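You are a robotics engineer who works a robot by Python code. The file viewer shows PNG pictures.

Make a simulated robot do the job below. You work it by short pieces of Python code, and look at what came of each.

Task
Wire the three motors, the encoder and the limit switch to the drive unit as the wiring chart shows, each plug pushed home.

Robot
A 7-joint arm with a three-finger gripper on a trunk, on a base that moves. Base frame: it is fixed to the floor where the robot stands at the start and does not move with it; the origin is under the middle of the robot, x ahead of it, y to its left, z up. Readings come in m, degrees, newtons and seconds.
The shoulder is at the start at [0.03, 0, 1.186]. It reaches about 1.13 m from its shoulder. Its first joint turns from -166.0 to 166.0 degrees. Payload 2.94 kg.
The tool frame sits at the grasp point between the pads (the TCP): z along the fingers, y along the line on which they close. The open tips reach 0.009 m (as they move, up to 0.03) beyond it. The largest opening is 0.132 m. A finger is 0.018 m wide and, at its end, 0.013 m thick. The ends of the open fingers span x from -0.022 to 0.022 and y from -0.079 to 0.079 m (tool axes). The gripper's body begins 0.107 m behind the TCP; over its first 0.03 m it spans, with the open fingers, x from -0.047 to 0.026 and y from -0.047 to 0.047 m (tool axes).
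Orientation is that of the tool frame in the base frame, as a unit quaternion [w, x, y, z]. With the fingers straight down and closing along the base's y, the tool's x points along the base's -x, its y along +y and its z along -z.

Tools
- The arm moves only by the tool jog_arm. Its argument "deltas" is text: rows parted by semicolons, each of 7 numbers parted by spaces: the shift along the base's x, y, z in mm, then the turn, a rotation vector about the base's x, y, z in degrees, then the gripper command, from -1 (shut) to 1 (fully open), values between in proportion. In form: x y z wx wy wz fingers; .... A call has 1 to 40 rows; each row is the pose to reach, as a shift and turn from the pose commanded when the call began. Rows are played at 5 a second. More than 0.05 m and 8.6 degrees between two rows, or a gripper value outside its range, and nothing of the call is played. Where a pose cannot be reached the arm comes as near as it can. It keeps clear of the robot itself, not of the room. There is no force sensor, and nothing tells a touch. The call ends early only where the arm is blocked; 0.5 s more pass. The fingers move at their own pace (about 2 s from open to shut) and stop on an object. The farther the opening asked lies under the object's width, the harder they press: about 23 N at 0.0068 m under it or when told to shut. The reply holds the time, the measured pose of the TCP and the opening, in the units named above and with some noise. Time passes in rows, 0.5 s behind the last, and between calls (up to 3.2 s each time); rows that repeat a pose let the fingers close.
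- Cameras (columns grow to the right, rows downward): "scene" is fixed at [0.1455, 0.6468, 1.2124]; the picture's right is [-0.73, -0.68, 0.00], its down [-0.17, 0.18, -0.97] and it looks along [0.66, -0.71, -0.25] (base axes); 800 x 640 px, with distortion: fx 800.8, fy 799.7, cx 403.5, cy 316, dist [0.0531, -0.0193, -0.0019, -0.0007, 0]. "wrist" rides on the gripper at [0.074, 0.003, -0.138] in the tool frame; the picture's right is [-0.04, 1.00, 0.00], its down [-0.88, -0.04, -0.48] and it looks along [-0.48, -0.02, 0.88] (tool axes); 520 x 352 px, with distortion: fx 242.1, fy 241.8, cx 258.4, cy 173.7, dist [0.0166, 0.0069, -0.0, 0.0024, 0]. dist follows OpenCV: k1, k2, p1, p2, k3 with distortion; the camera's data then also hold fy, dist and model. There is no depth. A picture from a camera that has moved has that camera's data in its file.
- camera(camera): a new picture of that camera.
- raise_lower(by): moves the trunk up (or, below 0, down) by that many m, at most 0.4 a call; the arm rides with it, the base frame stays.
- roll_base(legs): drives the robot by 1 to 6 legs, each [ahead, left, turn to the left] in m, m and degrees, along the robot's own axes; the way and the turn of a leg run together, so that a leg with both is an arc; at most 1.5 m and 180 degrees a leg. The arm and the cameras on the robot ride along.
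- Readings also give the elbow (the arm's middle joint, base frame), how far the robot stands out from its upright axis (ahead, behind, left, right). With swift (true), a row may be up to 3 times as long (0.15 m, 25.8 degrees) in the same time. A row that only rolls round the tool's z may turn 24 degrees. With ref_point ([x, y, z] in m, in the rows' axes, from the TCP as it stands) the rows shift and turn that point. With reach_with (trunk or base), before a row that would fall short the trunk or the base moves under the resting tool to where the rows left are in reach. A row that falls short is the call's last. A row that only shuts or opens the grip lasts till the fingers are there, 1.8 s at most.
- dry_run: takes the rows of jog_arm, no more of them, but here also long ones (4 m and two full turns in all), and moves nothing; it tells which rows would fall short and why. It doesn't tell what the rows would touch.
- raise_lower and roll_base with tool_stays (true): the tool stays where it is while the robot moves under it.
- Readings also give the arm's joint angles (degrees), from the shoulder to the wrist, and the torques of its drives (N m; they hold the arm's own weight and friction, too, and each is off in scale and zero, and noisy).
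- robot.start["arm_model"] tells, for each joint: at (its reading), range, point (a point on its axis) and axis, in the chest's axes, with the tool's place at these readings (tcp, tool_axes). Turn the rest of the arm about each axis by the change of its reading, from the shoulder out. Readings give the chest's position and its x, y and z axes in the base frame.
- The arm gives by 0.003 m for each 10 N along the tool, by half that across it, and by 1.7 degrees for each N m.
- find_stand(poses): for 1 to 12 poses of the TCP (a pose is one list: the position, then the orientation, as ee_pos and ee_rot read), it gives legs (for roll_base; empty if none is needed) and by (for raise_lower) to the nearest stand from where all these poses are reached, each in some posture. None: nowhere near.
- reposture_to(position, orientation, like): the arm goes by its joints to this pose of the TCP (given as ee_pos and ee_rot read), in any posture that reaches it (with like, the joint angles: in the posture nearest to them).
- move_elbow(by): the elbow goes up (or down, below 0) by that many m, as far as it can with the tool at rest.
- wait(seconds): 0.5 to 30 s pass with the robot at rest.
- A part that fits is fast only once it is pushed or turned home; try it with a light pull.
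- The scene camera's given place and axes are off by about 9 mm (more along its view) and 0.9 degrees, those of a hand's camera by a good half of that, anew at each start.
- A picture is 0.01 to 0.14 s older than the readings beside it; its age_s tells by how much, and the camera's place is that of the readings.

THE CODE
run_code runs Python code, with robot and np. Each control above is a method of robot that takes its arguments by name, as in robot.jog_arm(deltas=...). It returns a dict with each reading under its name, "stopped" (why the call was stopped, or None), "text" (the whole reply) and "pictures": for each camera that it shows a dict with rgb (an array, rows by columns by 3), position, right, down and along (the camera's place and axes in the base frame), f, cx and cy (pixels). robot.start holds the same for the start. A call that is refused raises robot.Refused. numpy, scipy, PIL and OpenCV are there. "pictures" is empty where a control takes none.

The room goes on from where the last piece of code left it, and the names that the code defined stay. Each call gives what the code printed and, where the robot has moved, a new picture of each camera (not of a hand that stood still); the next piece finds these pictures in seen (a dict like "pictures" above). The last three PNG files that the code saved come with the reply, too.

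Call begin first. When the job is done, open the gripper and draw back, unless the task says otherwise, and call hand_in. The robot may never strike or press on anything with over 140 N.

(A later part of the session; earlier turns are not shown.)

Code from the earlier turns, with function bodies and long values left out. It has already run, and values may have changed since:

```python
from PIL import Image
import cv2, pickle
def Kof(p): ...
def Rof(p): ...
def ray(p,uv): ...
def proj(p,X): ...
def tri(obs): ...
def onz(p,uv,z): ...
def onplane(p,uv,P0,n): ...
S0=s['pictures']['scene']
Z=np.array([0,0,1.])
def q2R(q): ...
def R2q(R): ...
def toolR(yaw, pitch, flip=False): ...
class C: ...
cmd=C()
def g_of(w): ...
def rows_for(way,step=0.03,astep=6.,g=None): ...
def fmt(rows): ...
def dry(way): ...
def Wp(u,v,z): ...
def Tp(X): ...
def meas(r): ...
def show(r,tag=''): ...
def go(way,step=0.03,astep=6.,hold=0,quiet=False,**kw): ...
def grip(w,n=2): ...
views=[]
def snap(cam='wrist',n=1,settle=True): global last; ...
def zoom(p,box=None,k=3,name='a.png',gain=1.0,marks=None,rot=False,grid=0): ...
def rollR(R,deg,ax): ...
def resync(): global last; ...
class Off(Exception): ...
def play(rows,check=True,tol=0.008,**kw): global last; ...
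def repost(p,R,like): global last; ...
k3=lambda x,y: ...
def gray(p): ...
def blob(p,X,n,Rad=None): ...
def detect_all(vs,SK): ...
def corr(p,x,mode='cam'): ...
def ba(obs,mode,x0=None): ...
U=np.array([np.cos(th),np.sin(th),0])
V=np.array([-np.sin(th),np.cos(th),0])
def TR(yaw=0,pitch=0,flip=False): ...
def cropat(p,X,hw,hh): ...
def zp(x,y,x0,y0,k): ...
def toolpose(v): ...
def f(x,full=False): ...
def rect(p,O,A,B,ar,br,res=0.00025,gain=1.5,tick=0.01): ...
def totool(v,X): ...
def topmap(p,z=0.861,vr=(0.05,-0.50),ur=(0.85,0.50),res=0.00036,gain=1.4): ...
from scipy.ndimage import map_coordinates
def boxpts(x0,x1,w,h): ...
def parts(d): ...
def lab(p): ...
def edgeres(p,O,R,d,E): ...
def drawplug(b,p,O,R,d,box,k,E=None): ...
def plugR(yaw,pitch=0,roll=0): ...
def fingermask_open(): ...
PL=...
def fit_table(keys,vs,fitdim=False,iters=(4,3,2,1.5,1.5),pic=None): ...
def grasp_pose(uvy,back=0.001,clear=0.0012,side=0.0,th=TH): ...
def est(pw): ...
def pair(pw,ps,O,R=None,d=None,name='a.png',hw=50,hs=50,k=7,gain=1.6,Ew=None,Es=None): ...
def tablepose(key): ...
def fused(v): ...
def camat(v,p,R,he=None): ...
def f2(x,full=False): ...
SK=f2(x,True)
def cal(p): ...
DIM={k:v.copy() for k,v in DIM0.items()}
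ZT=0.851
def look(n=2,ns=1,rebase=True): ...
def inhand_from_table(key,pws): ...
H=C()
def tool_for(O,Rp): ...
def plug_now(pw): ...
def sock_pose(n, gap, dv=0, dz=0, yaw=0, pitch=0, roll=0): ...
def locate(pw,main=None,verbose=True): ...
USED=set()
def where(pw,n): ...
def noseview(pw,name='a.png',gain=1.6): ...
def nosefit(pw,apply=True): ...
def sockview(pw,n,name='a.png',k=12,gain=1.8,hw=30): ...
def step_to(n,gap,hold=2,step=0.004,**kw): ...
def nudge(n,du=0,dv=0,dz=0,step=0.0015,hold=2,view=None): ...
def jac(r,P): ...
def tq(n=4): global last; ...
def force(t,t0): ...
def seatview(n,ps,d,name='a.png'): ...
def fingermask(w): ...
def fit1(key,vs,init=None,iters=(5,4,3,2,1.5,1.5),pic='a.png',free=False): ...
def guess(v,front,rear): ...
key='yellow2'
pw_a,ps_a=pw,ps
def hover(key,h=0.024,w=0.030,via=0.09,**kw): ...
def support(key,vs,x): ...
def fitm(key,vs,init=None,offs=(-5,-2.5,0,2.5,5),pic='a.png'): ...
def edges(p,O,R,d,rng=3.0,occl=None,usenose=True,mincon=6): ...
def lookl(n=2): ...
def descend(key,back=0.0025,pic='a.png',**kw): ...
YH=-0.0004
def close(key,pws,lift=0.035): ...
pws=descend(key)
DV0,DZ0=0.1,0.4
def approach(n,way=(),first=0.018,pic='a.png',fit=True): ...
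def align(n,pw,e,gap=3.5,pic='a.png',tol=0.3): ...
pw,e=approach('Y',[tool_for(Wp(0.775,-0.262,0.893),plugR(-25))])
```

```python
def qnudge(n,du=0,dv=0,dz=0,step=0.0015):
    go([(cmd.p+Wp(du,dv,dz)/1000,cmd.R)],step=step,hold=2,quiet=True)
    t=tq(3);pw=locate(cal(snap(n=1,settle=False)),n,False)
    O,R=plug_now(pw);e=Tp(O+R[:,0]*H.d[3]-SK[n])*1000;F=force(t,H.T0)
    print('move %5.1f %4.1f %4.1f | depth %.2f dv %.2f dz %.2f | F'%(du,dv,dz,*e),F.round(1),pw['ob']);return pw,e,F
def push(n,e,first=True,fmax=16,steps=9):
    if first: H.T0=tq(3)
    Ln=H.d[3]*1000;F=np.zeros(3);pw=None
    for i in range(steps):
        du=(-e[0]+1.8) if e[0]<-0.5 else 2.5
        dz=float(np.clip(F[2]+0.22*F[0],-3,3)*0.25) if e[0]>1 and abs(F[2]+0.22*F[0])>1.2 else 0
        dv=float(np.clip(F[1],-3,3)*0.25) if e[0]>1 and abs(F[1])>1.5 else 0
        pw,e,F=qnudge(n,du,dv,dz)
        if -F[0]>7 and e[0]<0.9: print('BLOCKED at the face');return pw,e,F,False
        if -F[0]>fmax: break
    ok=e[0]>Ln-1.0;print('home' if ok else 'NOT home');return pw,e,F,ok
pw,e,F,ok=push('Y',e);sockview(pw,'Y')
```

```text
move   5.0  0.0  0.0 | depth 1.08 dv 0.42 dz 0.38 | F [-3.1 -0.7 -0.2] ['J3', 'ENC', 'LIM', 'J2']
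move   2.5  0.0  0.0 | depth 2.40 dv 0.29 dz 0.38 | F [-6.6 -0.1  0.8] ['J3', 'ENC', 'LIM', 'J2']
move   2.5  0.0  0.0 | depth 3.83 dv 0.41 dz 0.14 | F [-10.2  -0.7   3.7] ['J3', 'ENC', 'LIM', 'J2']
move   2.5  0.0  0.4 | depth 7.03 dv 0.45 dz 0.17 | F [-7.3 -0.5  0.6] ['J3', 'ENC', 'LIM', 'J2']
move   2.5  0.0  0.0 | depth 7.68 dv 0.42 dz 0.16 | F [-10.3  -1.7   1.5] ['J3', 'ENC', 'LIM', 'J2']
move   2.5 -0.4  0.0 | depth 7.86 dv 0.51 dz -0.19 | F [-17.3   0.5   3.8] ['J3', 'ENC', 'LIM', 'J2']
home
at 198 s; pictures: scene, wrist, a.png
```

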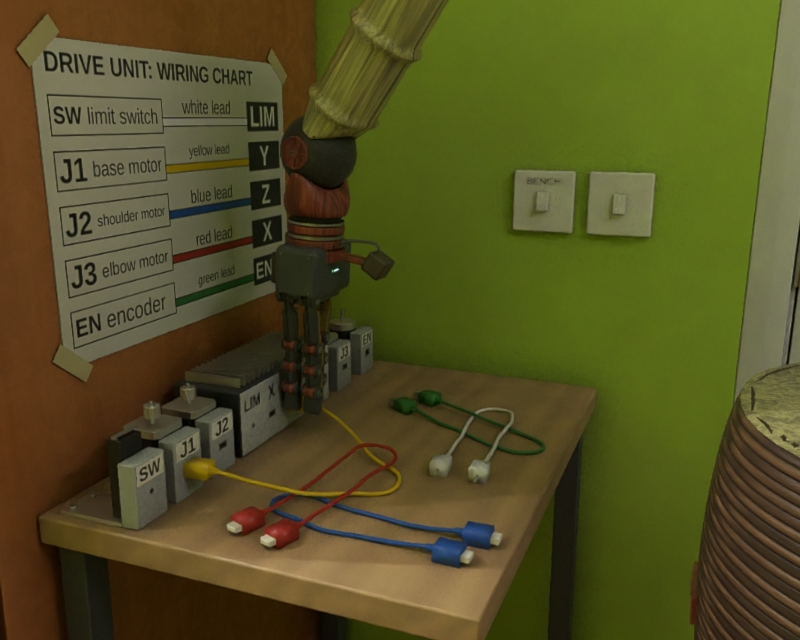

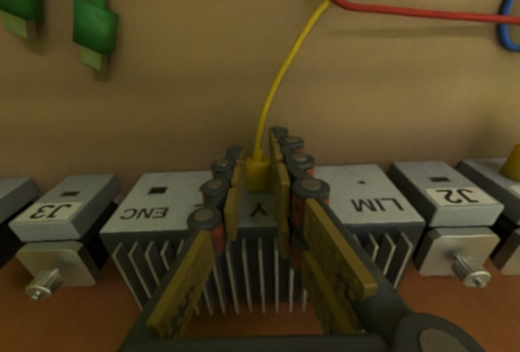

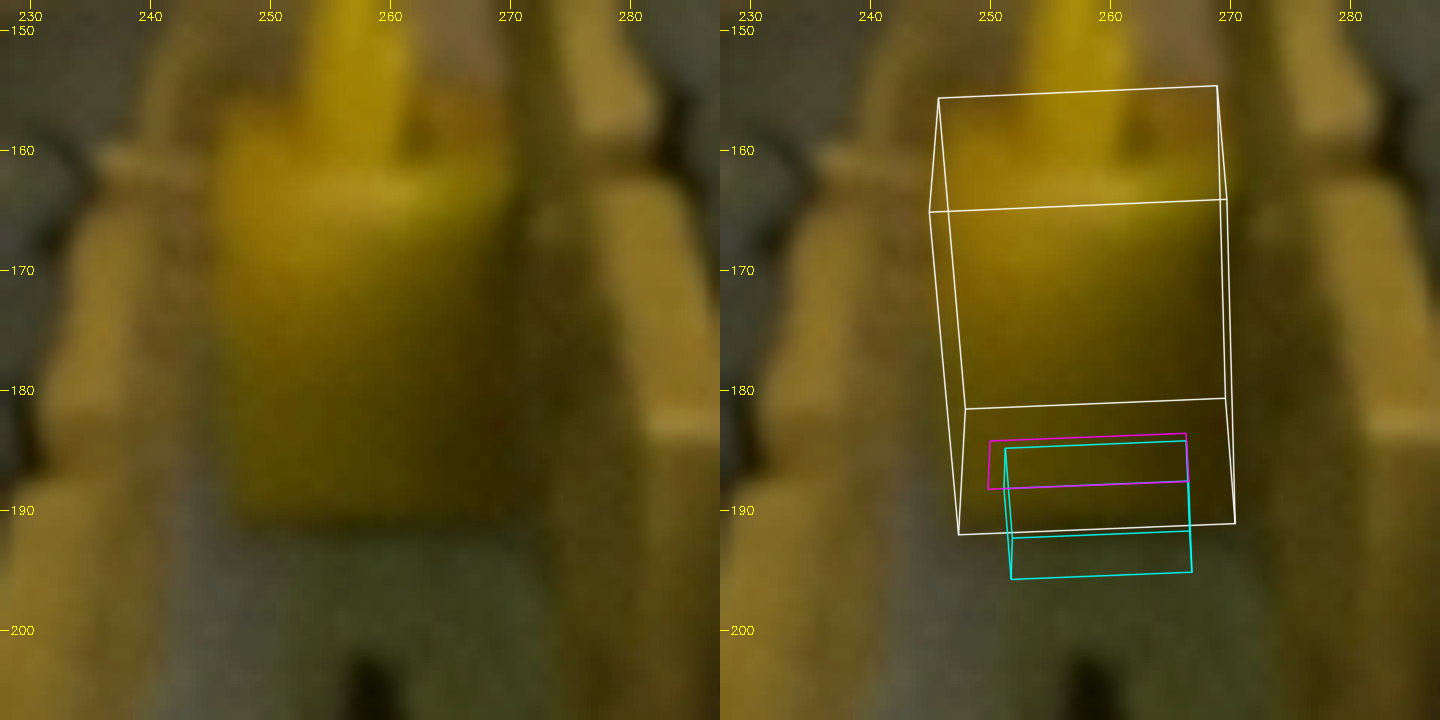

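```python
def finish(n,e,F,wopen=0.025):
    d0=e[0]
    pw,e,F=qnudge(n,F[0]/2.25,0,0,step=0.003)
    pw,e,F=qnudge(n,(F[0]-3.5)/2.25,float(np.clip(F[1]*0.25,-0.8,0.8)),float(np.clip((F[2]+2)*0.25,-0.8,0.8)))
    print('pull test: came back by %.2f mm at %.1f N'%(d0-e[0],F[0]));held=d0-e[0]<0.8
    pw,e,F=qnudge(n,(F[0]+10)/2.25,0,0,step=0.003)
    pw,e,F=qnudge(n,(F[0]+1.5)/2.25,0,0,step=0.003)
    if not held: print('NOT held');return False
    grip(wopen,n=4)
    go([(cmd.p-U*0.002,cmd.R),(cmd.p-U*0.004+Z*0.03,cmd.R,None,0.01),(cmd.p-U*0.04+Z*0.07,cmd.R)],quiet=True)
    USED.add(n);return True
def survey(u=0.67,v=-0.2,z=1.03,name='b.png',w=0.132):
    go([(Wp(u,v,z),TR(0,-6),g_of(w))],hold=6,quiet=True)
    pw,ps=look(ns=2);Image.fromarray(topmap(views[pw['id']],res=0.00042)).save(name);return pw,ps
if finish('Y',e,F):
    pw,ps=survey();seatview('Y',ps,H.d)
```

```text
time_s: 199.6
ee_pos: [0.8414, 0.068, 0.9054]
ee_rot: [0.042, -0.19, 0.981, 0.007]
gripper_width: 0.0178
joint angles: [10.7, 27.0, 27.5, 88.3, 1.7, 32.2, -13.1]
joint torques: [0.89, -32.28, -26.15, -12.12, 0.23, -1.05, 0.26]
elbow: [0.5373, 0.0086, 1.4819]
joints allow a turn about the tool's z of: [180.0, -160.0]
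trunk travel left (down, up): [-0.248, 0.292]
robot x, y, heading: [0.2052, -0.0605, 21.2]
stands out: [0.676, 0.3, 0.274, 0.27]
chest position: [0.2116, -0.0557, 1.1843]
chest axes: [[0.9332, 0.3593, -0.0053], [-0.3593, 0.9332, -0.0001], [0.005, 0.002, 1.0]]
 t 199.6 T [ 0.8065 -0.2493  0.9054] err mm [ 8.8 -1.4  0.5] rot err [-0.11 -0.79 -0.02] w 0.0178 q [10.7, 27.0, 27.5, 88.3, 1.7, 32.2, -13.1] stop None
Traceback (most recent call last):
  File "code42", line 4, in finish
    pw,e,F=qnudge(n,F[0]/2.25,0,0,step=0.003)
           ~~~~~~^^^^^^^^^^^^^^^^^^^^^^^^^^^^
  File "code41", line 3, in qnudge
    go([(cmd.p+Wp(du,dv,dz)/1000,cmd.R)],step=step,hold=2,quiet=True)
    ~~^^^^^^^^^^^^^^^^^^^^^^^^^^^^^^^^^^^^^^^^^^^^^^^^^^^^^^^^^^^^^^^
  File "code6", line 22, in go
    r=play(rows,**kw)
  File "code9", line 24, in play
    raise Off('move did not finish as asked; bookkeeping set to measured pose')
Off: move did not finish as asked; bookkeeping set to measured pose
at 200 s; pictures: scene, wrist
```

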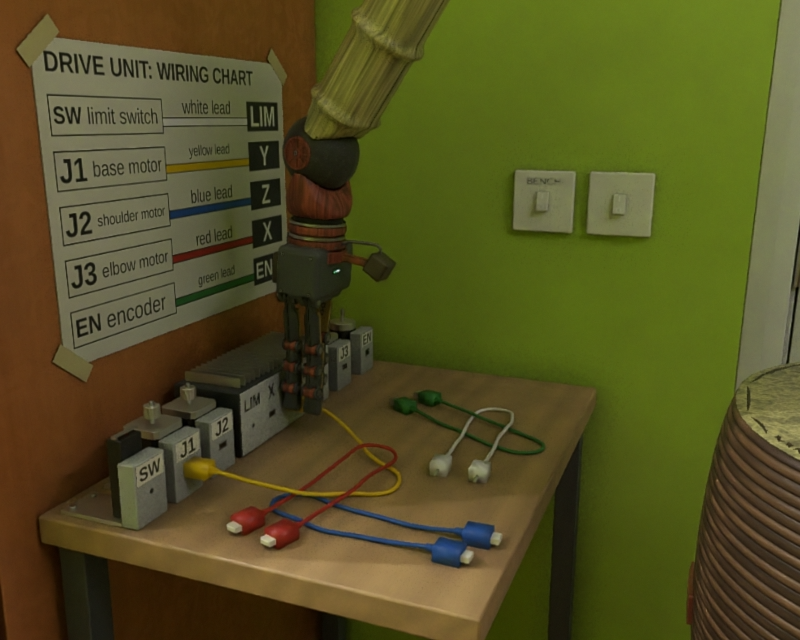

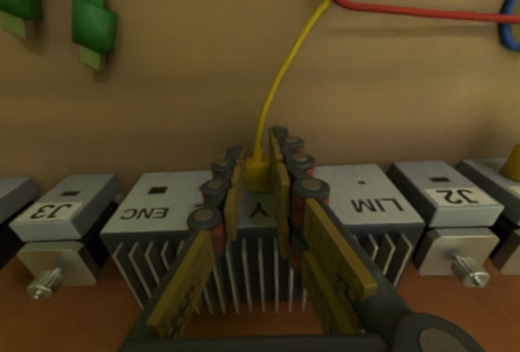

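```python
def qnudge(n,du=0,dv=0,dz=0,step=0.0015):
    go([(cmd.p+Wp(du,dv,dz)/1000,cmd.R)],step=step,hold=2,quiet=True,tol=0.014)
    t=tq(3);pw=locate(cal(snap(n=1,settle=False)),n,False)
    O,R=plug_now(pw);e=Tp(O+R[:,0]*H.d[3]-SK[n])*1000;F=force(t,H.T0)
    print('move %5.1f %4.1f %4.1f | depth %.2f dv %.2f dz %.2f | F'%(du,dv,dz,*e),F.round(1),pw['ob']);return pw,e,F
pw,e,F=qnudge('Y')
if finish('Y',e,F):
    pw,ps=survey();seatview('Y',ps,H.d)
```

```text
move   0.0  0.0  0.0 | depth 7.81 dv 0.45 dz 0.10 | F [-0.3  1.  -4.5] ['J3', 'ENC', 'LIM', 'J2']
move  -0.1  0.0  0.0 | depth 7.79 dv 0.40 dz 0.15 | F [ 1.3  1.9 -3. ] ['J3', 'ENC', 'LIM', 'J2']
move  -1.0  0.5 -0.3 | depth 7.76 dv 0.45 dz 0.15 | F [ 2.8 -0.  -3.3] ['J3', 'ENC', 'LIM', 'J2']
pull test: came back by 0.04 mm at 2.8 N
move   5.7  0.0  0.0 | depth 7.87 dv 0.43 dz -0.04 | F [-9.2 -1.3  1.1] ['J3', 'ENC', 'LIM', 'J2']
move  -3.4  0.0  0.0 | depth 7.85 dv 0.43 dz 0.01 | F [-3.1 -0.4 -1.2] ['J3', 'ENC', 'LIM', 'J2']
grip t 213.0 T [ 0.8074 -0.248   0.9072] err mm [ 2.3 -0.   2.6] rot err [ 0.25 -0.34  0.  ] w 0.025 q [10.7, 26.8, 27.7, 88.4, 2.2, 31.7, -13.3] stop None
TCP [ 0.6715 -0.1987  1.0298] -cmd [ 1.5  1.3 -0.2] rot [-0.07 -0.55  0.13] w 0.1321
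at 217 s; pictures: scene, wrist, b.png, a.png
```

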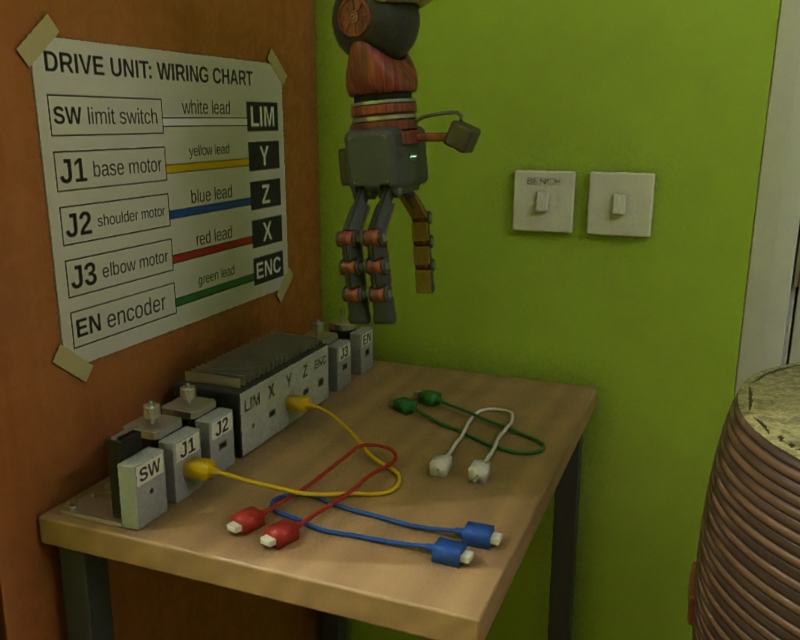

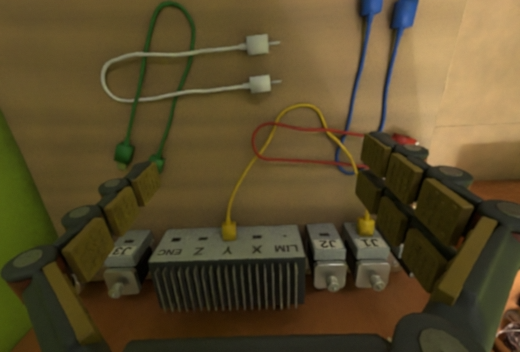

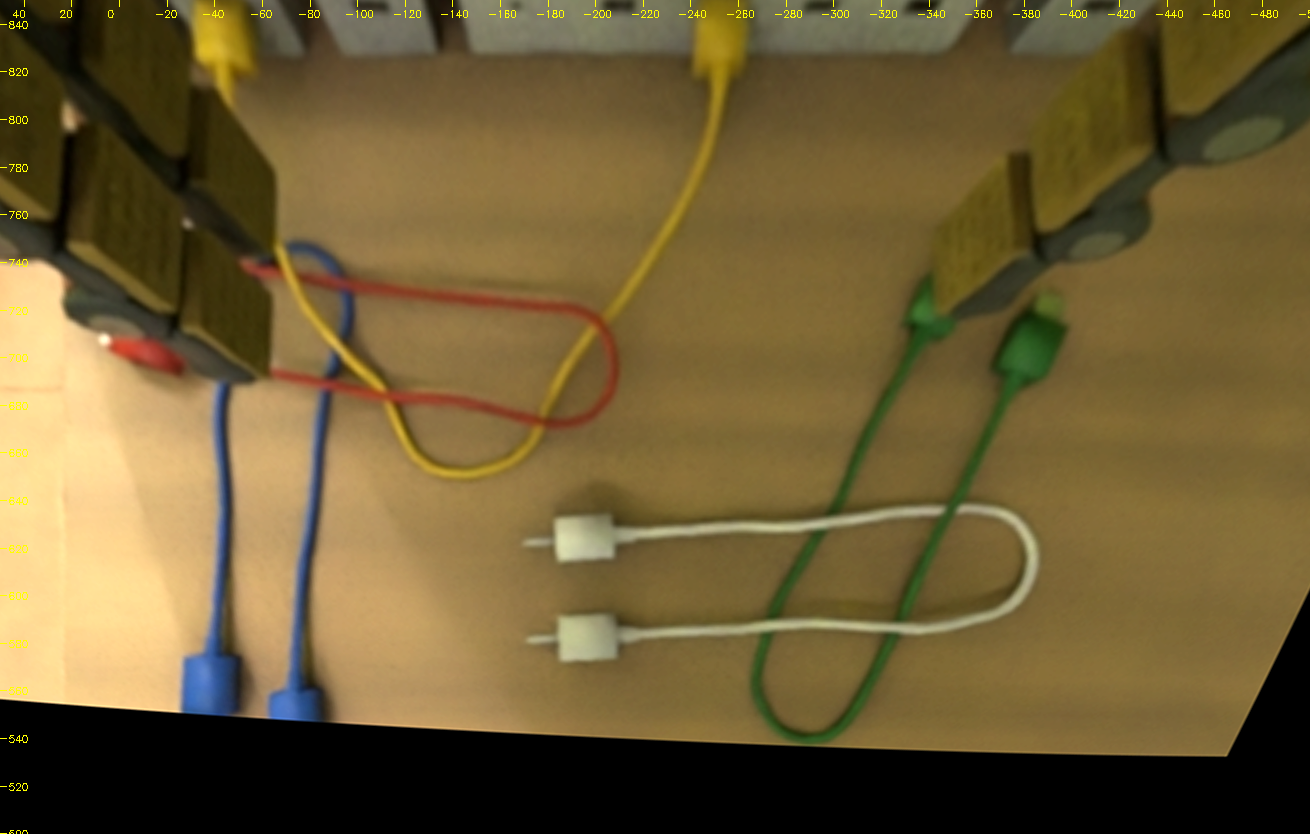

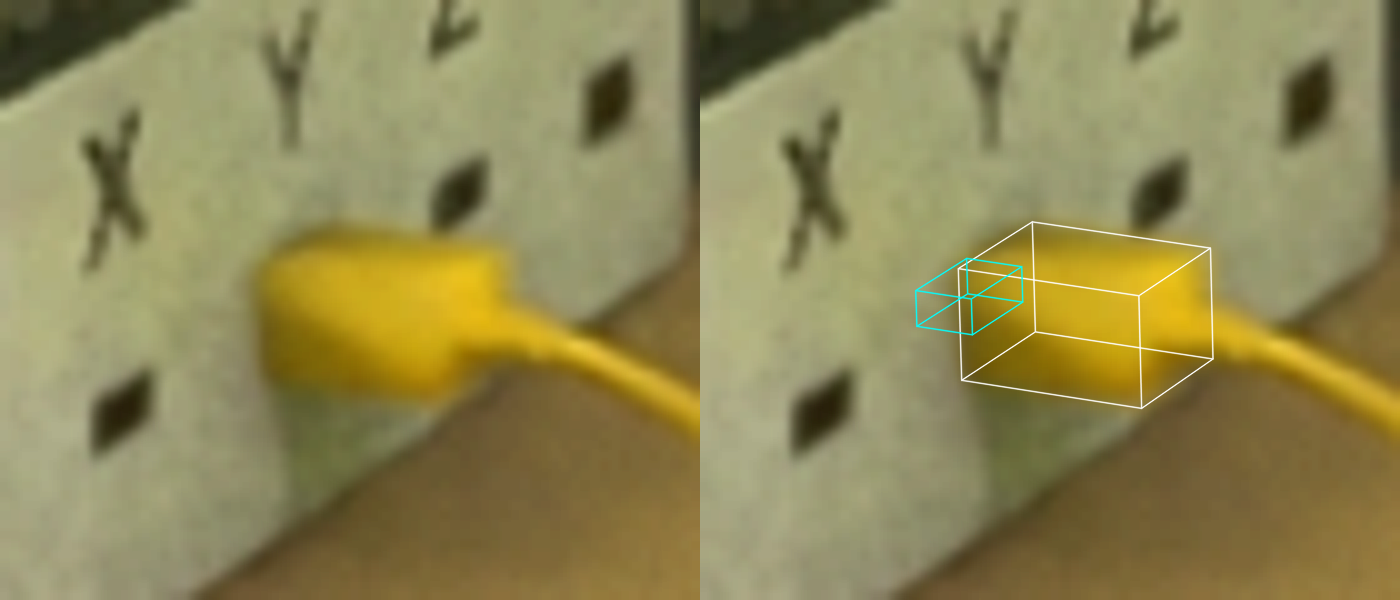

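```python
key='green1';pw_a,ps_a=pw,ps
pw=hover(key,back=0.002,w=0.028);fitm(key,[pw,cal(views[5]),cal(views[8]),ps_a],offs=(-1,0,1),pic='b.png')
pws=descend(key,back=0.002)
```

```text
TCP [ 0.7084 -0.3403  0.908 ] -cmd [-1.2 -1.7  1.2] rot [0.15 0.19 0.06] w 0.028
[np.float64(102.1), np.float64(102.1), np.float64(102.1)]
green1 [  0.733   -0.351  -26.9966  -0.      -0.       0.0001] rms 0.19 [51, 83, 61, 29]
TCP [ 0.7096 -0.3383  0.8836] -cmd [0.1 0.7 0.3] w 0.028 ['EN', 'J3']
green1 [  0.7327  -0.3508 -27.5185   0.       0.       0.    ] rms 0.12 [61]
grasp error (tool mm) [ 0.2 -0.6  0.8]
green1 [  0.7327  -0.3508 -27.5253   0.       0.       0.    ] rms 0.12 [61]
at 222 s; pictures: scene, wrist, b.png, a.png
```

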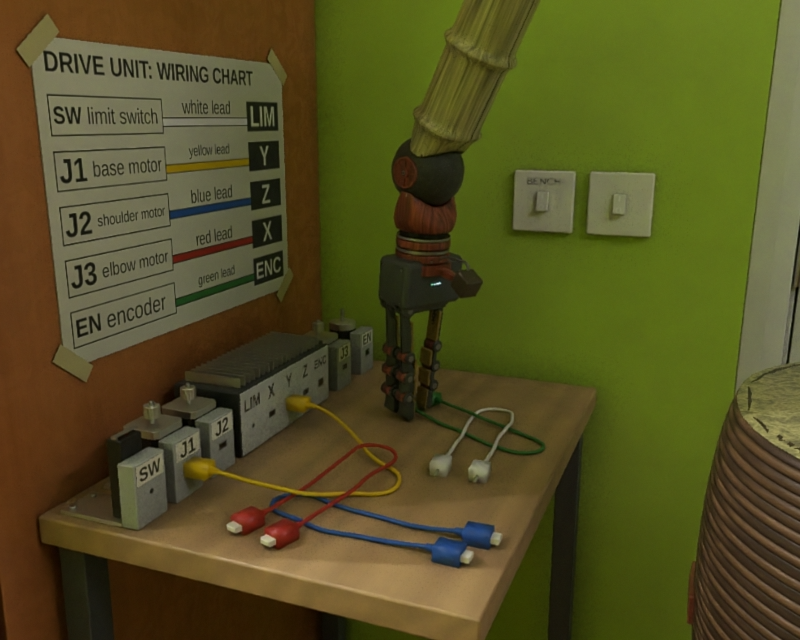

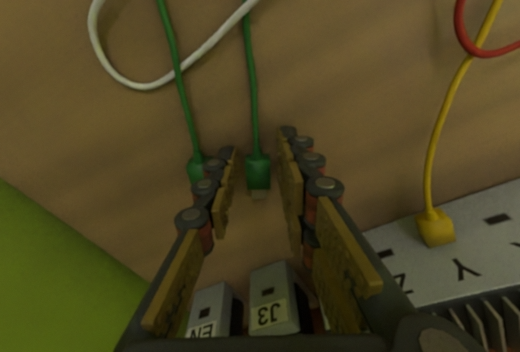

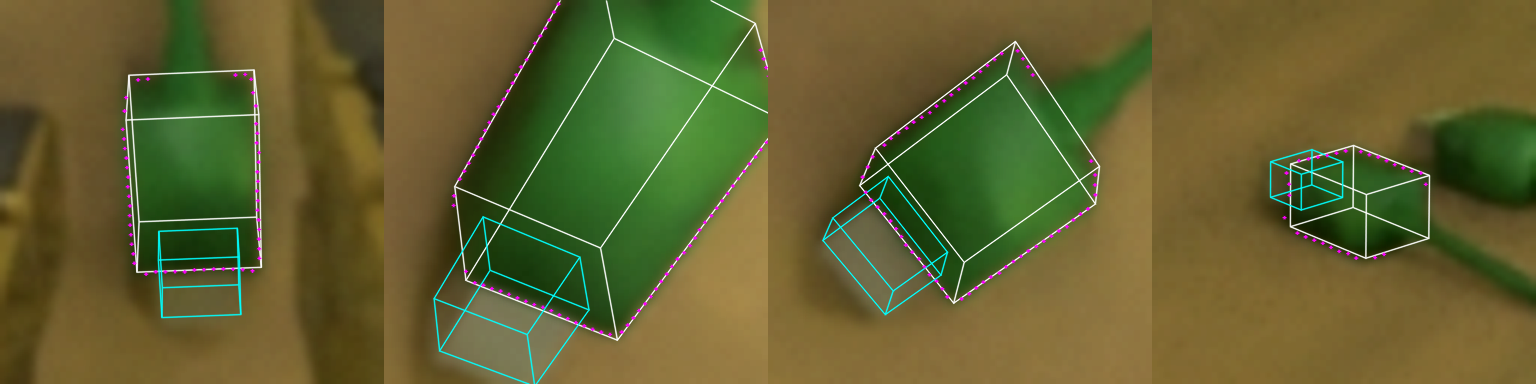

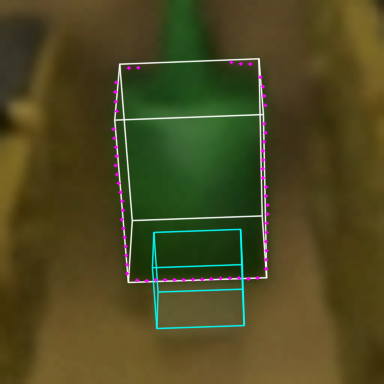

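```python
DIM['rj'][3]=0.011
close(key,pws,lift=0.028)
pw,e=approach('ENC',[tool_for(Wp(0.77,-0.338,0.888),plugR(-10))],fit=False)
pwn=[v for v in views if v['cam']=='wrist'][-1];nosefit(pw,False)
```

```text
grip t 224.3 T [ 0.7114 -0.3393  0.8844] err mm [ 1.8 -1.1  0.8] rot err [ 0.21 -0.46  0.02] w 0.0181 q [21.3, 20.5, 33.2, 96.8, -0.6, 24.0, 5.8] stop None
TCP [ 0.71   -0.338   0.8829] -cmd [ 0.4  0.3 -0.7] w 0.0181 ['EN', 'Z']
[[-24.0317  -0.5439  27.7683]
 [-23.7107  -1.1492  27.1368]]
in hand [-23.8712  -0.4     27.4526] pitch 5.0921066653194496
locate [('EN', [0.43, 0.06]), ('J3', [-0.62, 0.17]), ('ENC', [0.05, -0.07]), ('X', [0.05, 0.04]), ('LIM', [0.0, 0.03])] shift [ 0.24  0.5  -0.23]
nose tip - ENC: du -18.68 dv -0.13 dz 0.41 mm; yaw 0.02 pitch 0.09 roll -0.14
locate [('EN', [0.1, 0.09]), ('J3', [-0.06, 0.1]), ('X', [0.05, -0.04]), ('LIM', [-0.03, -0.18])] shift [-0.06  0.33 -0.33]
nose tip - ENC: du -8.74 dv 0.12 dz 0.08 mm; yaw 0.04 pitch 0.12 roll -0.09
locate [('EN', [0.01, -0.15]), ('J3', [0.02, -0.01]), ('X', [-0.04, 0.08]), ('LIM', [0.02, 0.07])] shift [ 0.1   0.12 -0.21]
lag [0.05 0.23 0.03] torques [0.51, -29.67, -24.32, -10.54, 0.11, -0.27, 0.15]
nose tip - ENC: du -3.53 dv -0.13 dz 0.40 mm; yaw 0.07 pitch 0.08 roll -0.14
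nose: y centre 0.60 width 12.75 (con 3 2); tip 11.72 (model 11.00, con 6); body edge 3.20 (con 3)
at 231 s; pictures: scene, wrist, b.png, a.png
```

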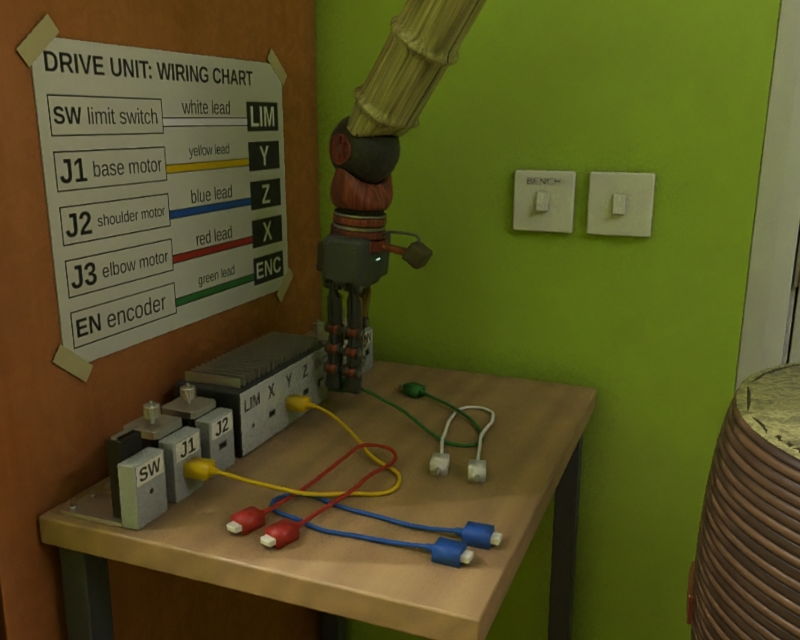

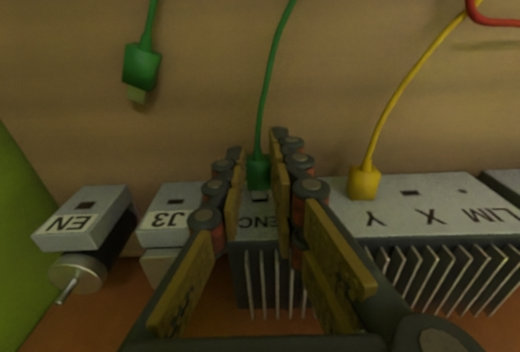

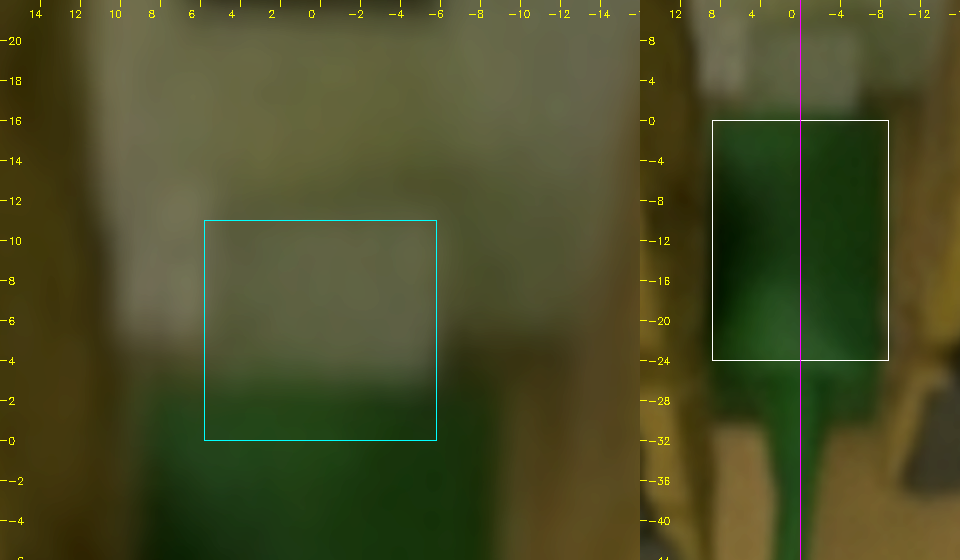

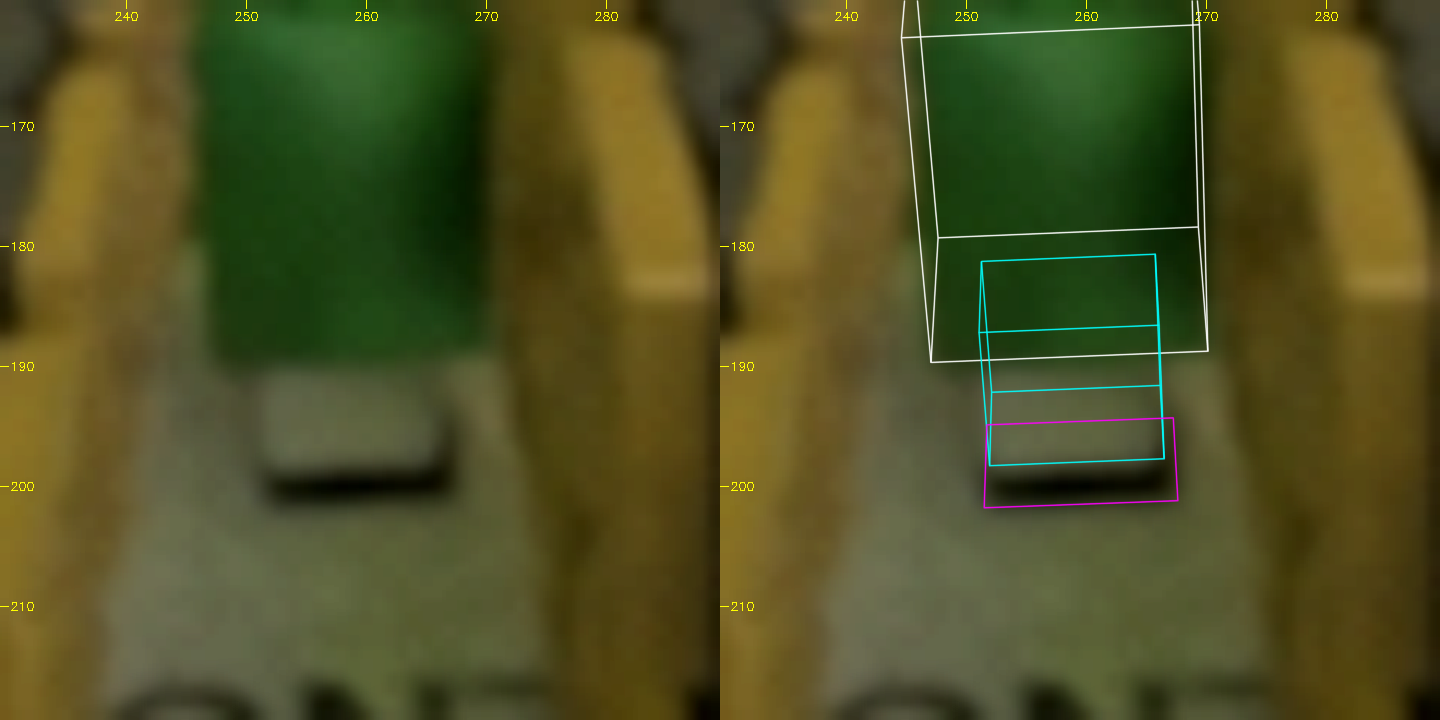

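```python
H.O=H.O+H.R@np.array([0.0006,-0.00015,0])
pw,e=nudge('ENC',0.3,0.55,0,view='b.png')
pw,e,F,ok=push('ENC',e,steps=11);sockview(pw,'ENC')
```

```text
locate [('EN', [0.08, -0.11]), ('J3', [-0.06, -0.06]), ('X', [-0.02, 0.15]), ('LIM', [0.02, -0.01])] shift [-0.03  0.11 -0.31]
lag [-0.37  0.06 -0.14] torques [0.25, -30.01, -24.51, -10.49, 0.02, -0.25, 0.17]
nose tip - ENC: du -2.27 dv 0.21 dz 0.53 mm; yaw 0.07 pitch 0.09 roll -0.15
move   4.1  0.0  0.0 | depth 0.99 dv 0.29 dz 0.79 | F [-2.6 -0.3  1.9] ['EN', 'J3', 'X', 'LIM']
move   2.5  0.0  0.0 | depth 3.58 dv -0.01 dz 0.74 | F [-0.9 -0.   2.3] ['EN', 'J3', 'X', 'LIM']
move   2.5  0.0  0.5 | depth 4.25 dv 0.01 dz 0.85 | F [-4.  -0.1  0.8] ['EN', 'J3', 'X', 'LIM']
move   2.5  0.0  0.0 | depth 5.61 dv 0.44 dz 0.64 | F [-7.5 -1.6  2.2] ['EN', 'J3', 'X', 'LIM']
move   2.5 -0.4  0.0 | depth 8.58 dv 0.28 dz 0.70 | F [-8.2 -0.   2.5] ['EN', 'J3', 'X', 'LIM']
move   2.5  0.0  0.0 | depth 10.41 dv 0.22 dz 0.75 | F [-7.5  0.1  1.9] ['EN', 'J3', 'X', 'LIM']
move   2.5  0.0  0.0 | depth 10.58 dv 0.20 dz 0.39 | F [-13.1   0.4   2.8] ['EN', 'J3', 'X', 'LIM']
move   2.5  0.0  0.0 | depth 10.63 dv 0.17 dz -0.01 | F [-17.7  -1.4   4.5] ['EN', 'J3', 'X', 'LIM']
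home
at 254 s; pictures: scene, wrist, b.png, a.png
```

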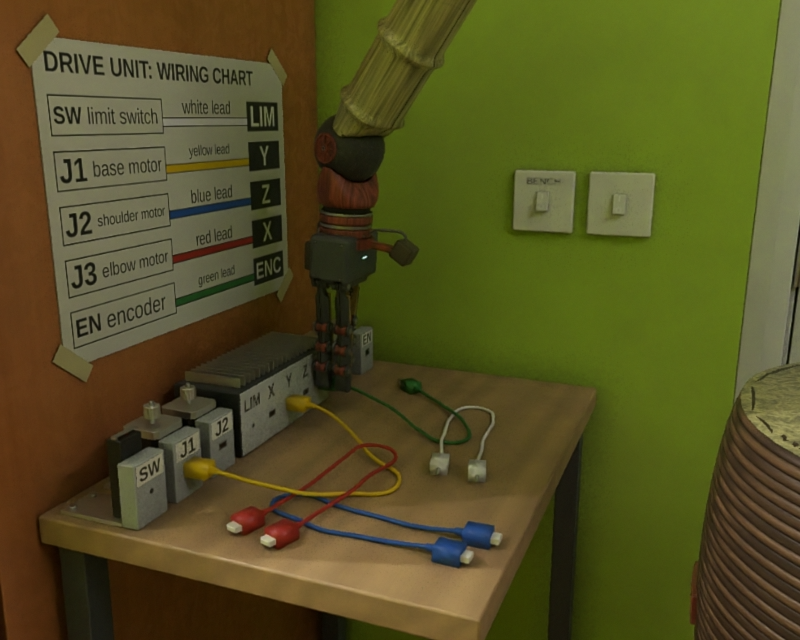

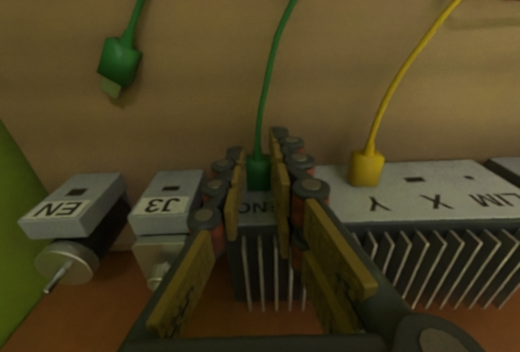

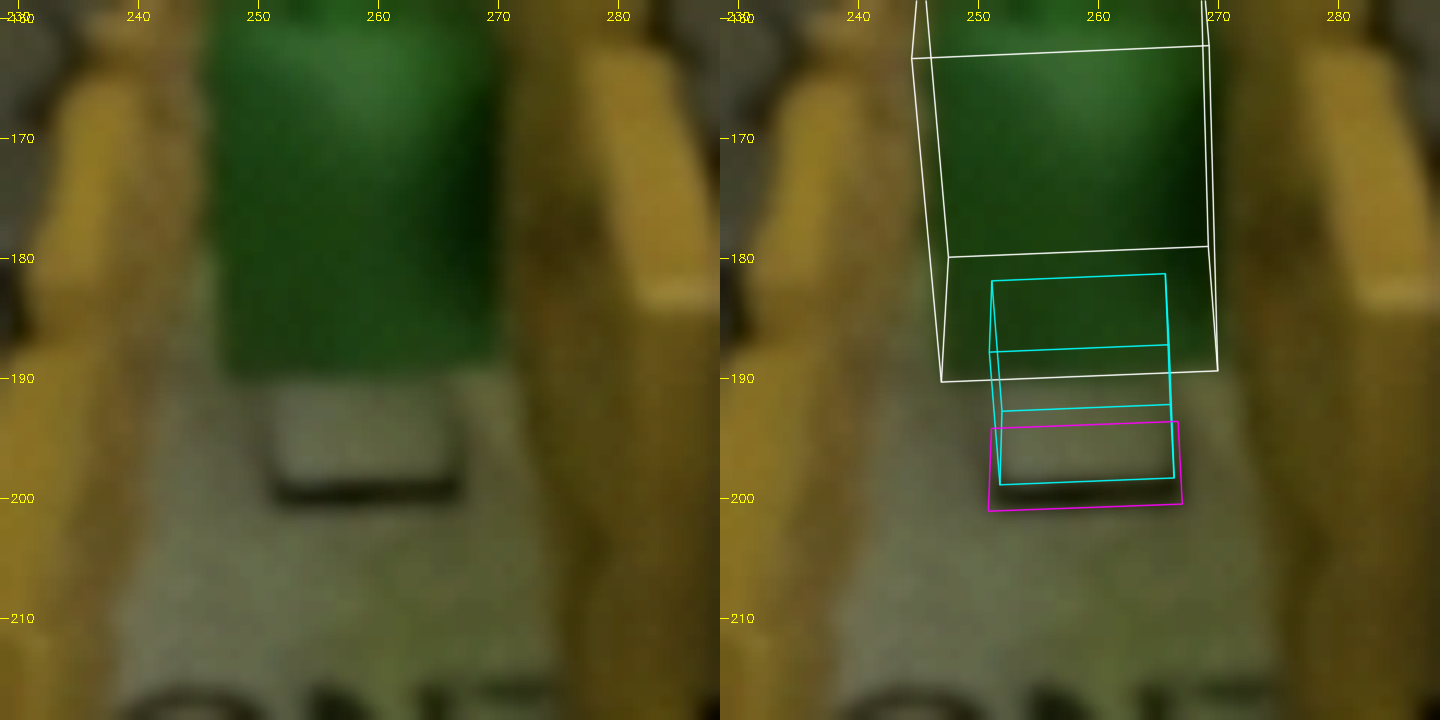

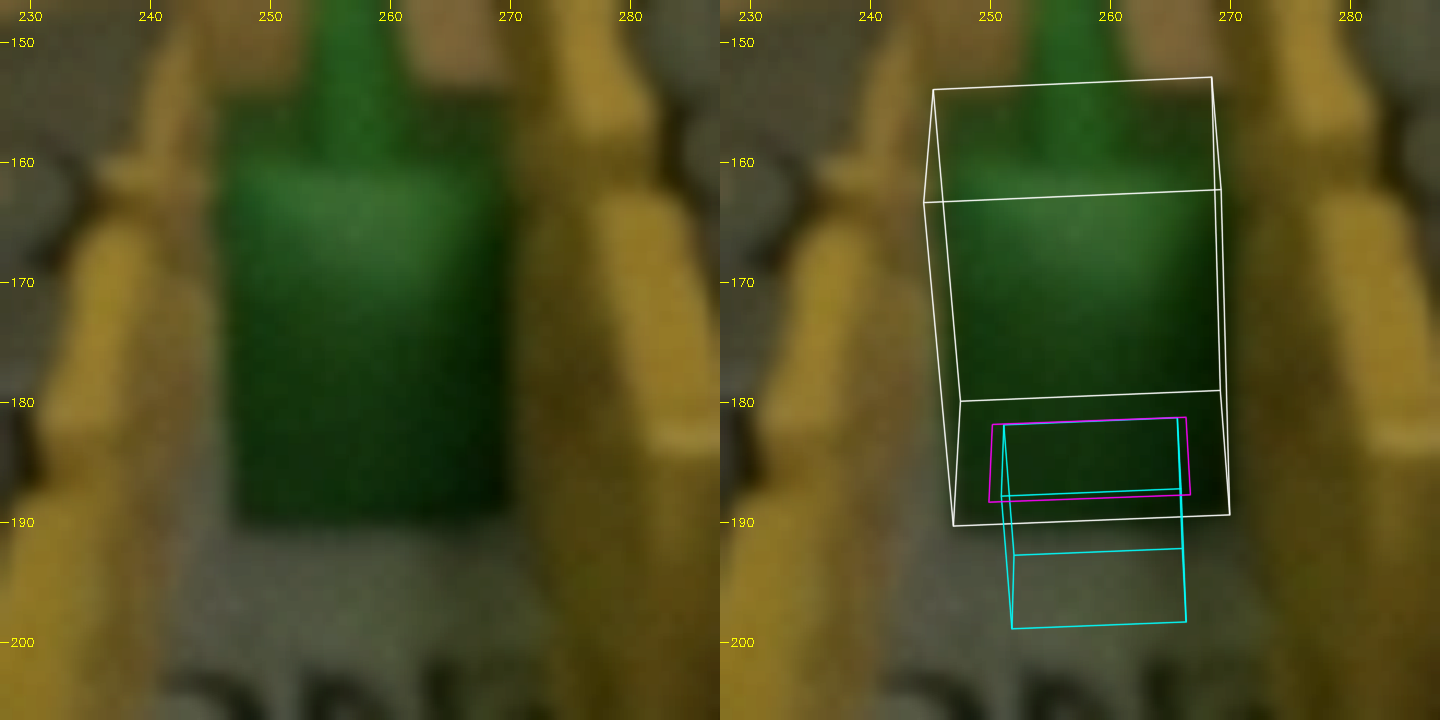

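```python
if finish('ENC',e,F):
    pw,ps=survey(0.70,-0.32,1.02);seatview('ENC',ps,H.d)
```

```text
move  -7.9  0.0  0.0 | depth 10.58 dv 0.18 dz 0.06 | F [-1.2  1.4 -0.6] ['EN', 'J3', 'X', 'LIM']
move  -2.1  0.4  0.4 | depth 10.52 dv 0.16 dz 0.28 | F [ 3.1  1.6 -4.4] ['EN', 'J3', 'X', 'LIM']
pull test: came back by 0.12 mm at 3.1 N
move   5.8  0.0  0.0 | depth 10.60 dv 0.16 dz 0.21 | F [-9.6  0.7 -0.6] ['EN', 'J3', 'X', 'LIM']
move  -3.6  0.0  0.0 | depth 10.60 dv 0.16 dz 0.31 | F [-2.4 -0.9 -3.8] ['EN', 'J3', 'X', 'LIM']
grip t 264.7 T [ 0.8078 -0.3274  0.9081] err mm [2.3 0.6 2.1] rot err [ 0.31 -0.5   0.04] w 0.0249 q [18.0, 28.7, 27.6, 84.2, 3.1, 34.5, -21.4] stop None
TCP [ 0.7014 -0.3195  1.0205] -cmd [1.4 0.5 0.5] rot [ 0.02 -0.35  0.24] w 0.1316
at 269 s; pictures: scene, wrist, b.png, a.png
```

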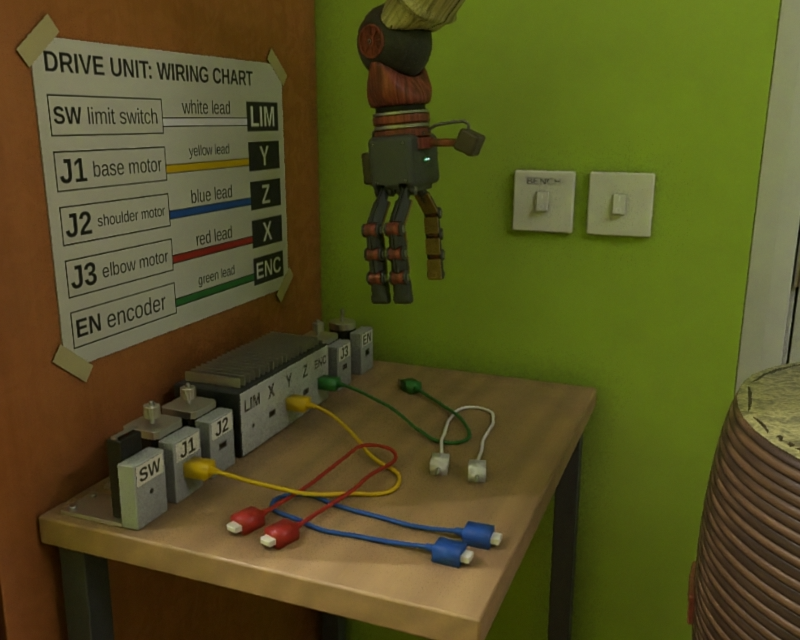

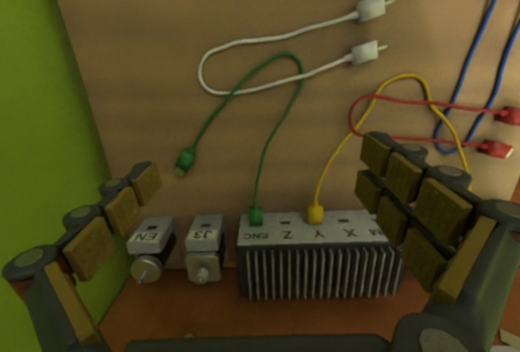

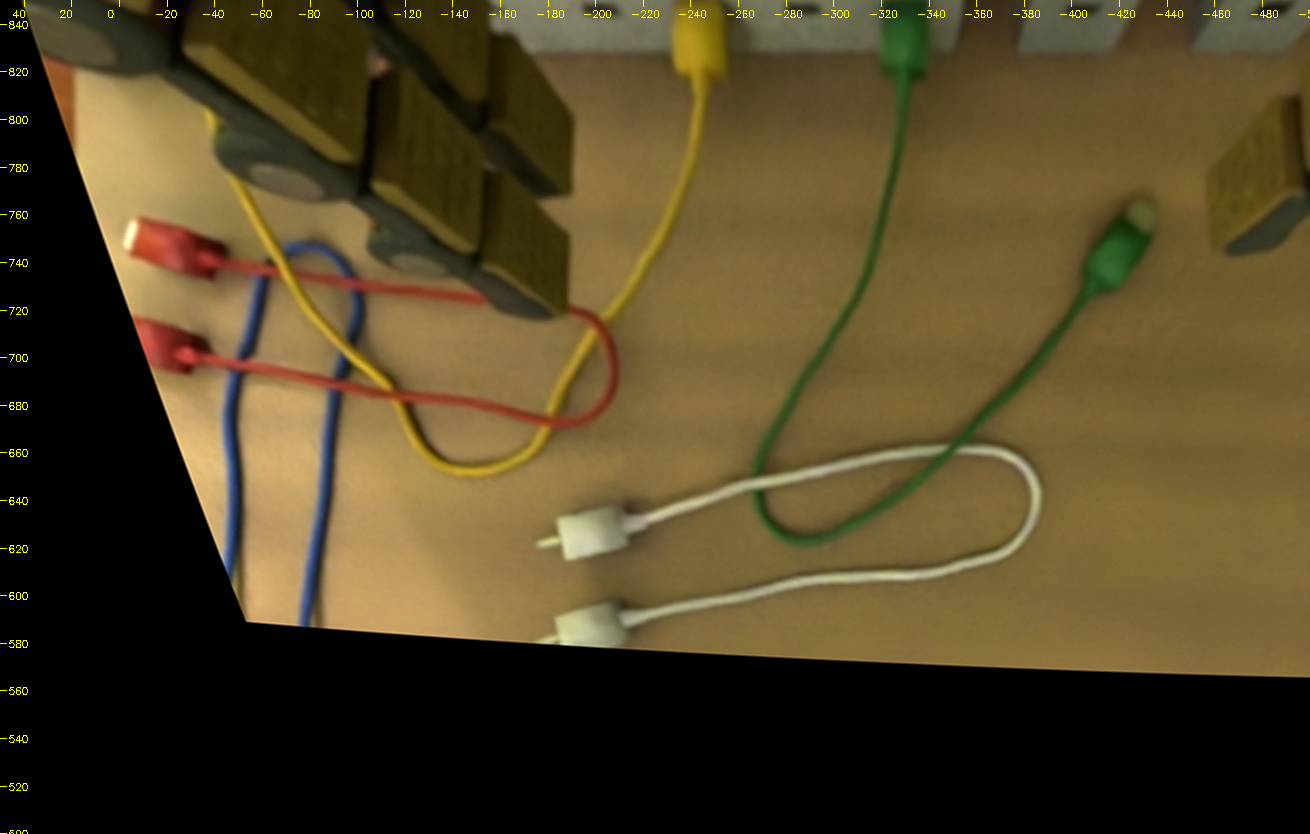

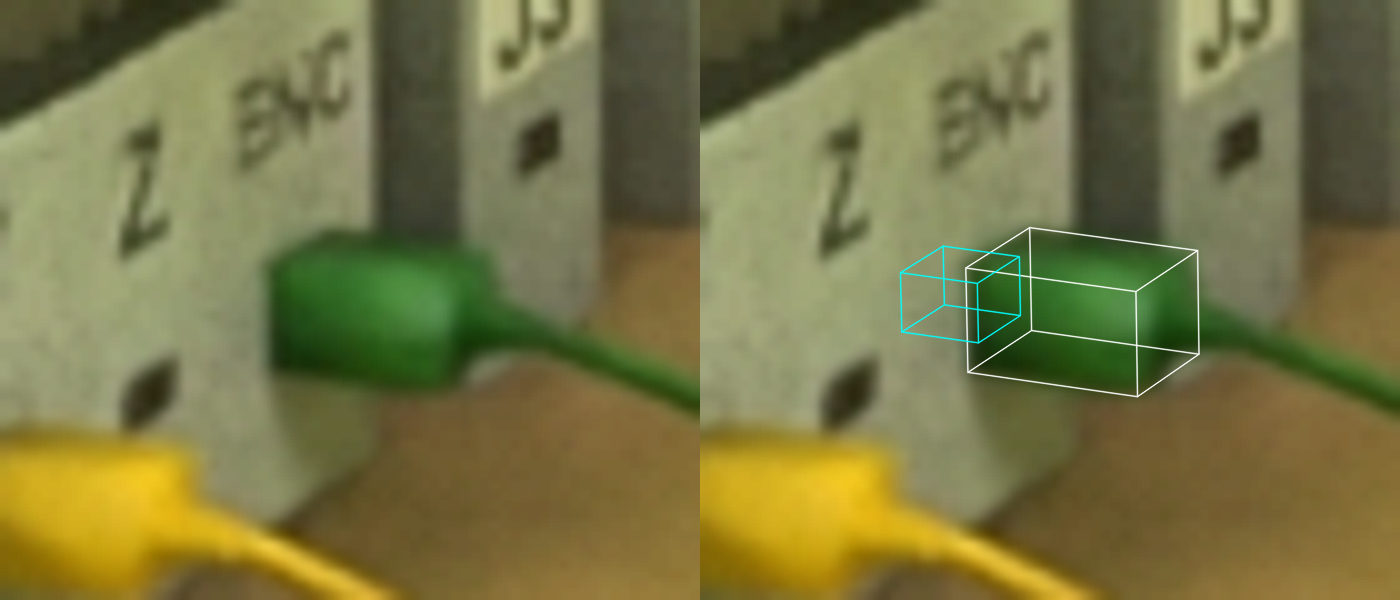

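```python
pw_a,ps_a=pw,ps
for uv in [(62,20),(80,90),(100,170)]: print('wall foot',Tp(onz(pw,uv,ZT)))
for uv in [(597,390),(480,374),(380,361),(479,627),(40,518)]: print('scene',Tp(onz(ps,uv,ZT)))
for uv in [(514,171),(575,232),(589,173),(652,236),(542,201),(619,204)]: print('switch',Tp(onplane(ps,uv,Wp(0,-0.53,0),V)))
for uv in [(319,100),(321,300)]: print('corner',Tp(onplane(ps,uv,Wp(0,-0.535,0),V)))
key='green2';fitm(key,[pw,ps],guess(pw,(181,167),(189,150)),offs=(-2,0,2))
```

```text
wall foot [ 0.5808 -0.5296  0.851 ]
wall foot [ 0.6523 -0.5348  0.851 ]
wall foot [ 0.7567 -0.5418  0.851 ]
scene [ 0.5103 -0.5176  0.851 ]
scene [ 0.6762 -0.5223  0.851 ]
scene [ 0.8335 -0.5239  0.851 ]
scene [0.5115 0.0414 0.851 ]
scene [0.9295 0.0358 0.851 ]
switch [ 0.6404 -0.53    1.1395]
switch [ 0.5546 -0.53    1.0624]
switch [ 0.5415 -0.53    1.1397]
switch [ 0.4572 -0.53    1.0627]
switch [ 0.6007 -0.53    1.1013]
switch [ 0.501  -0.53    1.1015]
corner [ 0.9336 -0.535   1.2307]
corner [ 0.9373 -0.535   0.9338]
[np.float64(26.5), np.float64(26.5), np.float64(26.5)]
green2 [  0.7535  -0.4254 -34.9541  -0.      -0.      -0.    ] rms 0.17 [32, 25]
at 269 s; pictures: a.png
```

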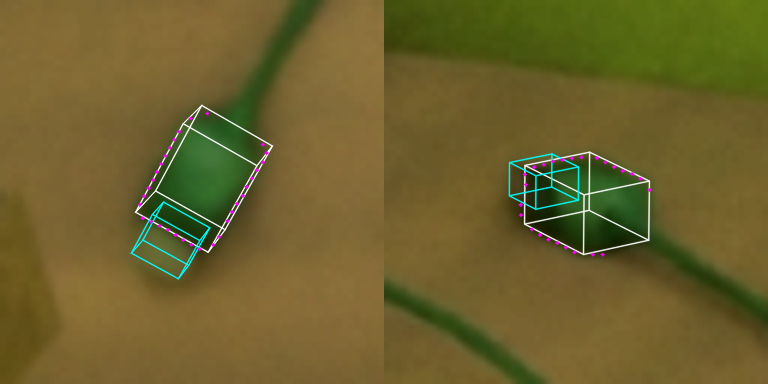

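```python
def greenedge(v,rows,xr):
    Lb=lab(v);out=[]
    for y in rows:
        a=Lb[y-1:y+2,xr[0]:xr[1],1].mean(0);g=np.abs(a[3:]-a[:-3]);i=np.argmax(g);w=np.clip(g-0.5*g[i],0,None)*(abs(np.arange(len(g))-i)<4)
        out.append((xr[0]+1.5+w@np.arange(len(g))/w.sum(),y))
    return out
L=[]
for v,rows,xr in [(cal(views[5]),(250,280,310),(110,150)),(cal(S0),(60,150,250),(305,335)),(cal(views[1]),(318,324),(98,118)),(cal(views[6]),(270,300,325),(165,200))]:
    for uv in greenedge(v,rows,xr):
        o,d=ray(v,uv);o,d=Tp(o)[:2],Tp(d)[:2];d/=np.linalg.norm(d);L.append((o,d));print(np.round(uv,1),'v at u=.935',(o+d*(0.935-o[0])/d[0])[1].round(4))
A=sum(np.eye(2)-np.outer(d,d) for o,d in L);b=sum((np.eye(2)-np.outer(d,d))@o for o,d in L);print(np.linalg.solve(A,b))
for v,rows,xr in [(pw_a,(20,60,100,140),(50,115))]:
    for uv in greenedge(v,rows,xr): print(Tp(onz(v,uv,ZT)))
print(robot.dry_run(deltas=fmt(rows_for([grasp_pose(PL[key]),(Wp(0.805,-0.473,0.906),TR(0,5))],step=0.1,astep=20)))['text'])
```

```text
[136.3 250. ] v at u=.935 -0.5396
[130.7 280. ] v at u=.935 -0.5393
[124.6 310. ] v at u=.935 -0.5393
[315.1  60. ] v at u=.935 -0.5284
[317.7 150. ] v at u=.935 -0.53
[319.8 250. ] v at u=.935 -0.53
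[110. 318.] v at u=.935 -0.5378
[106.7 324. ] v at u=.935 -0.5378
[185. 270.] v at u=.935 -0.5383
[180.5 300. ] v at u=.935 -0.5376
[176. 325.] v at u=.935 -0.5381
[ 0.9422 -0.5433]
[ 0.5808 -0.5289  0.851 ]
[ 0.6198 -0.5293  0.851 ]
[ 0.6641 -0.5289  0.851 ]
[ 0.7146 -0.5295  0.851 ]
every row is in reach
at 269 s; pictures: scene, wrist
```

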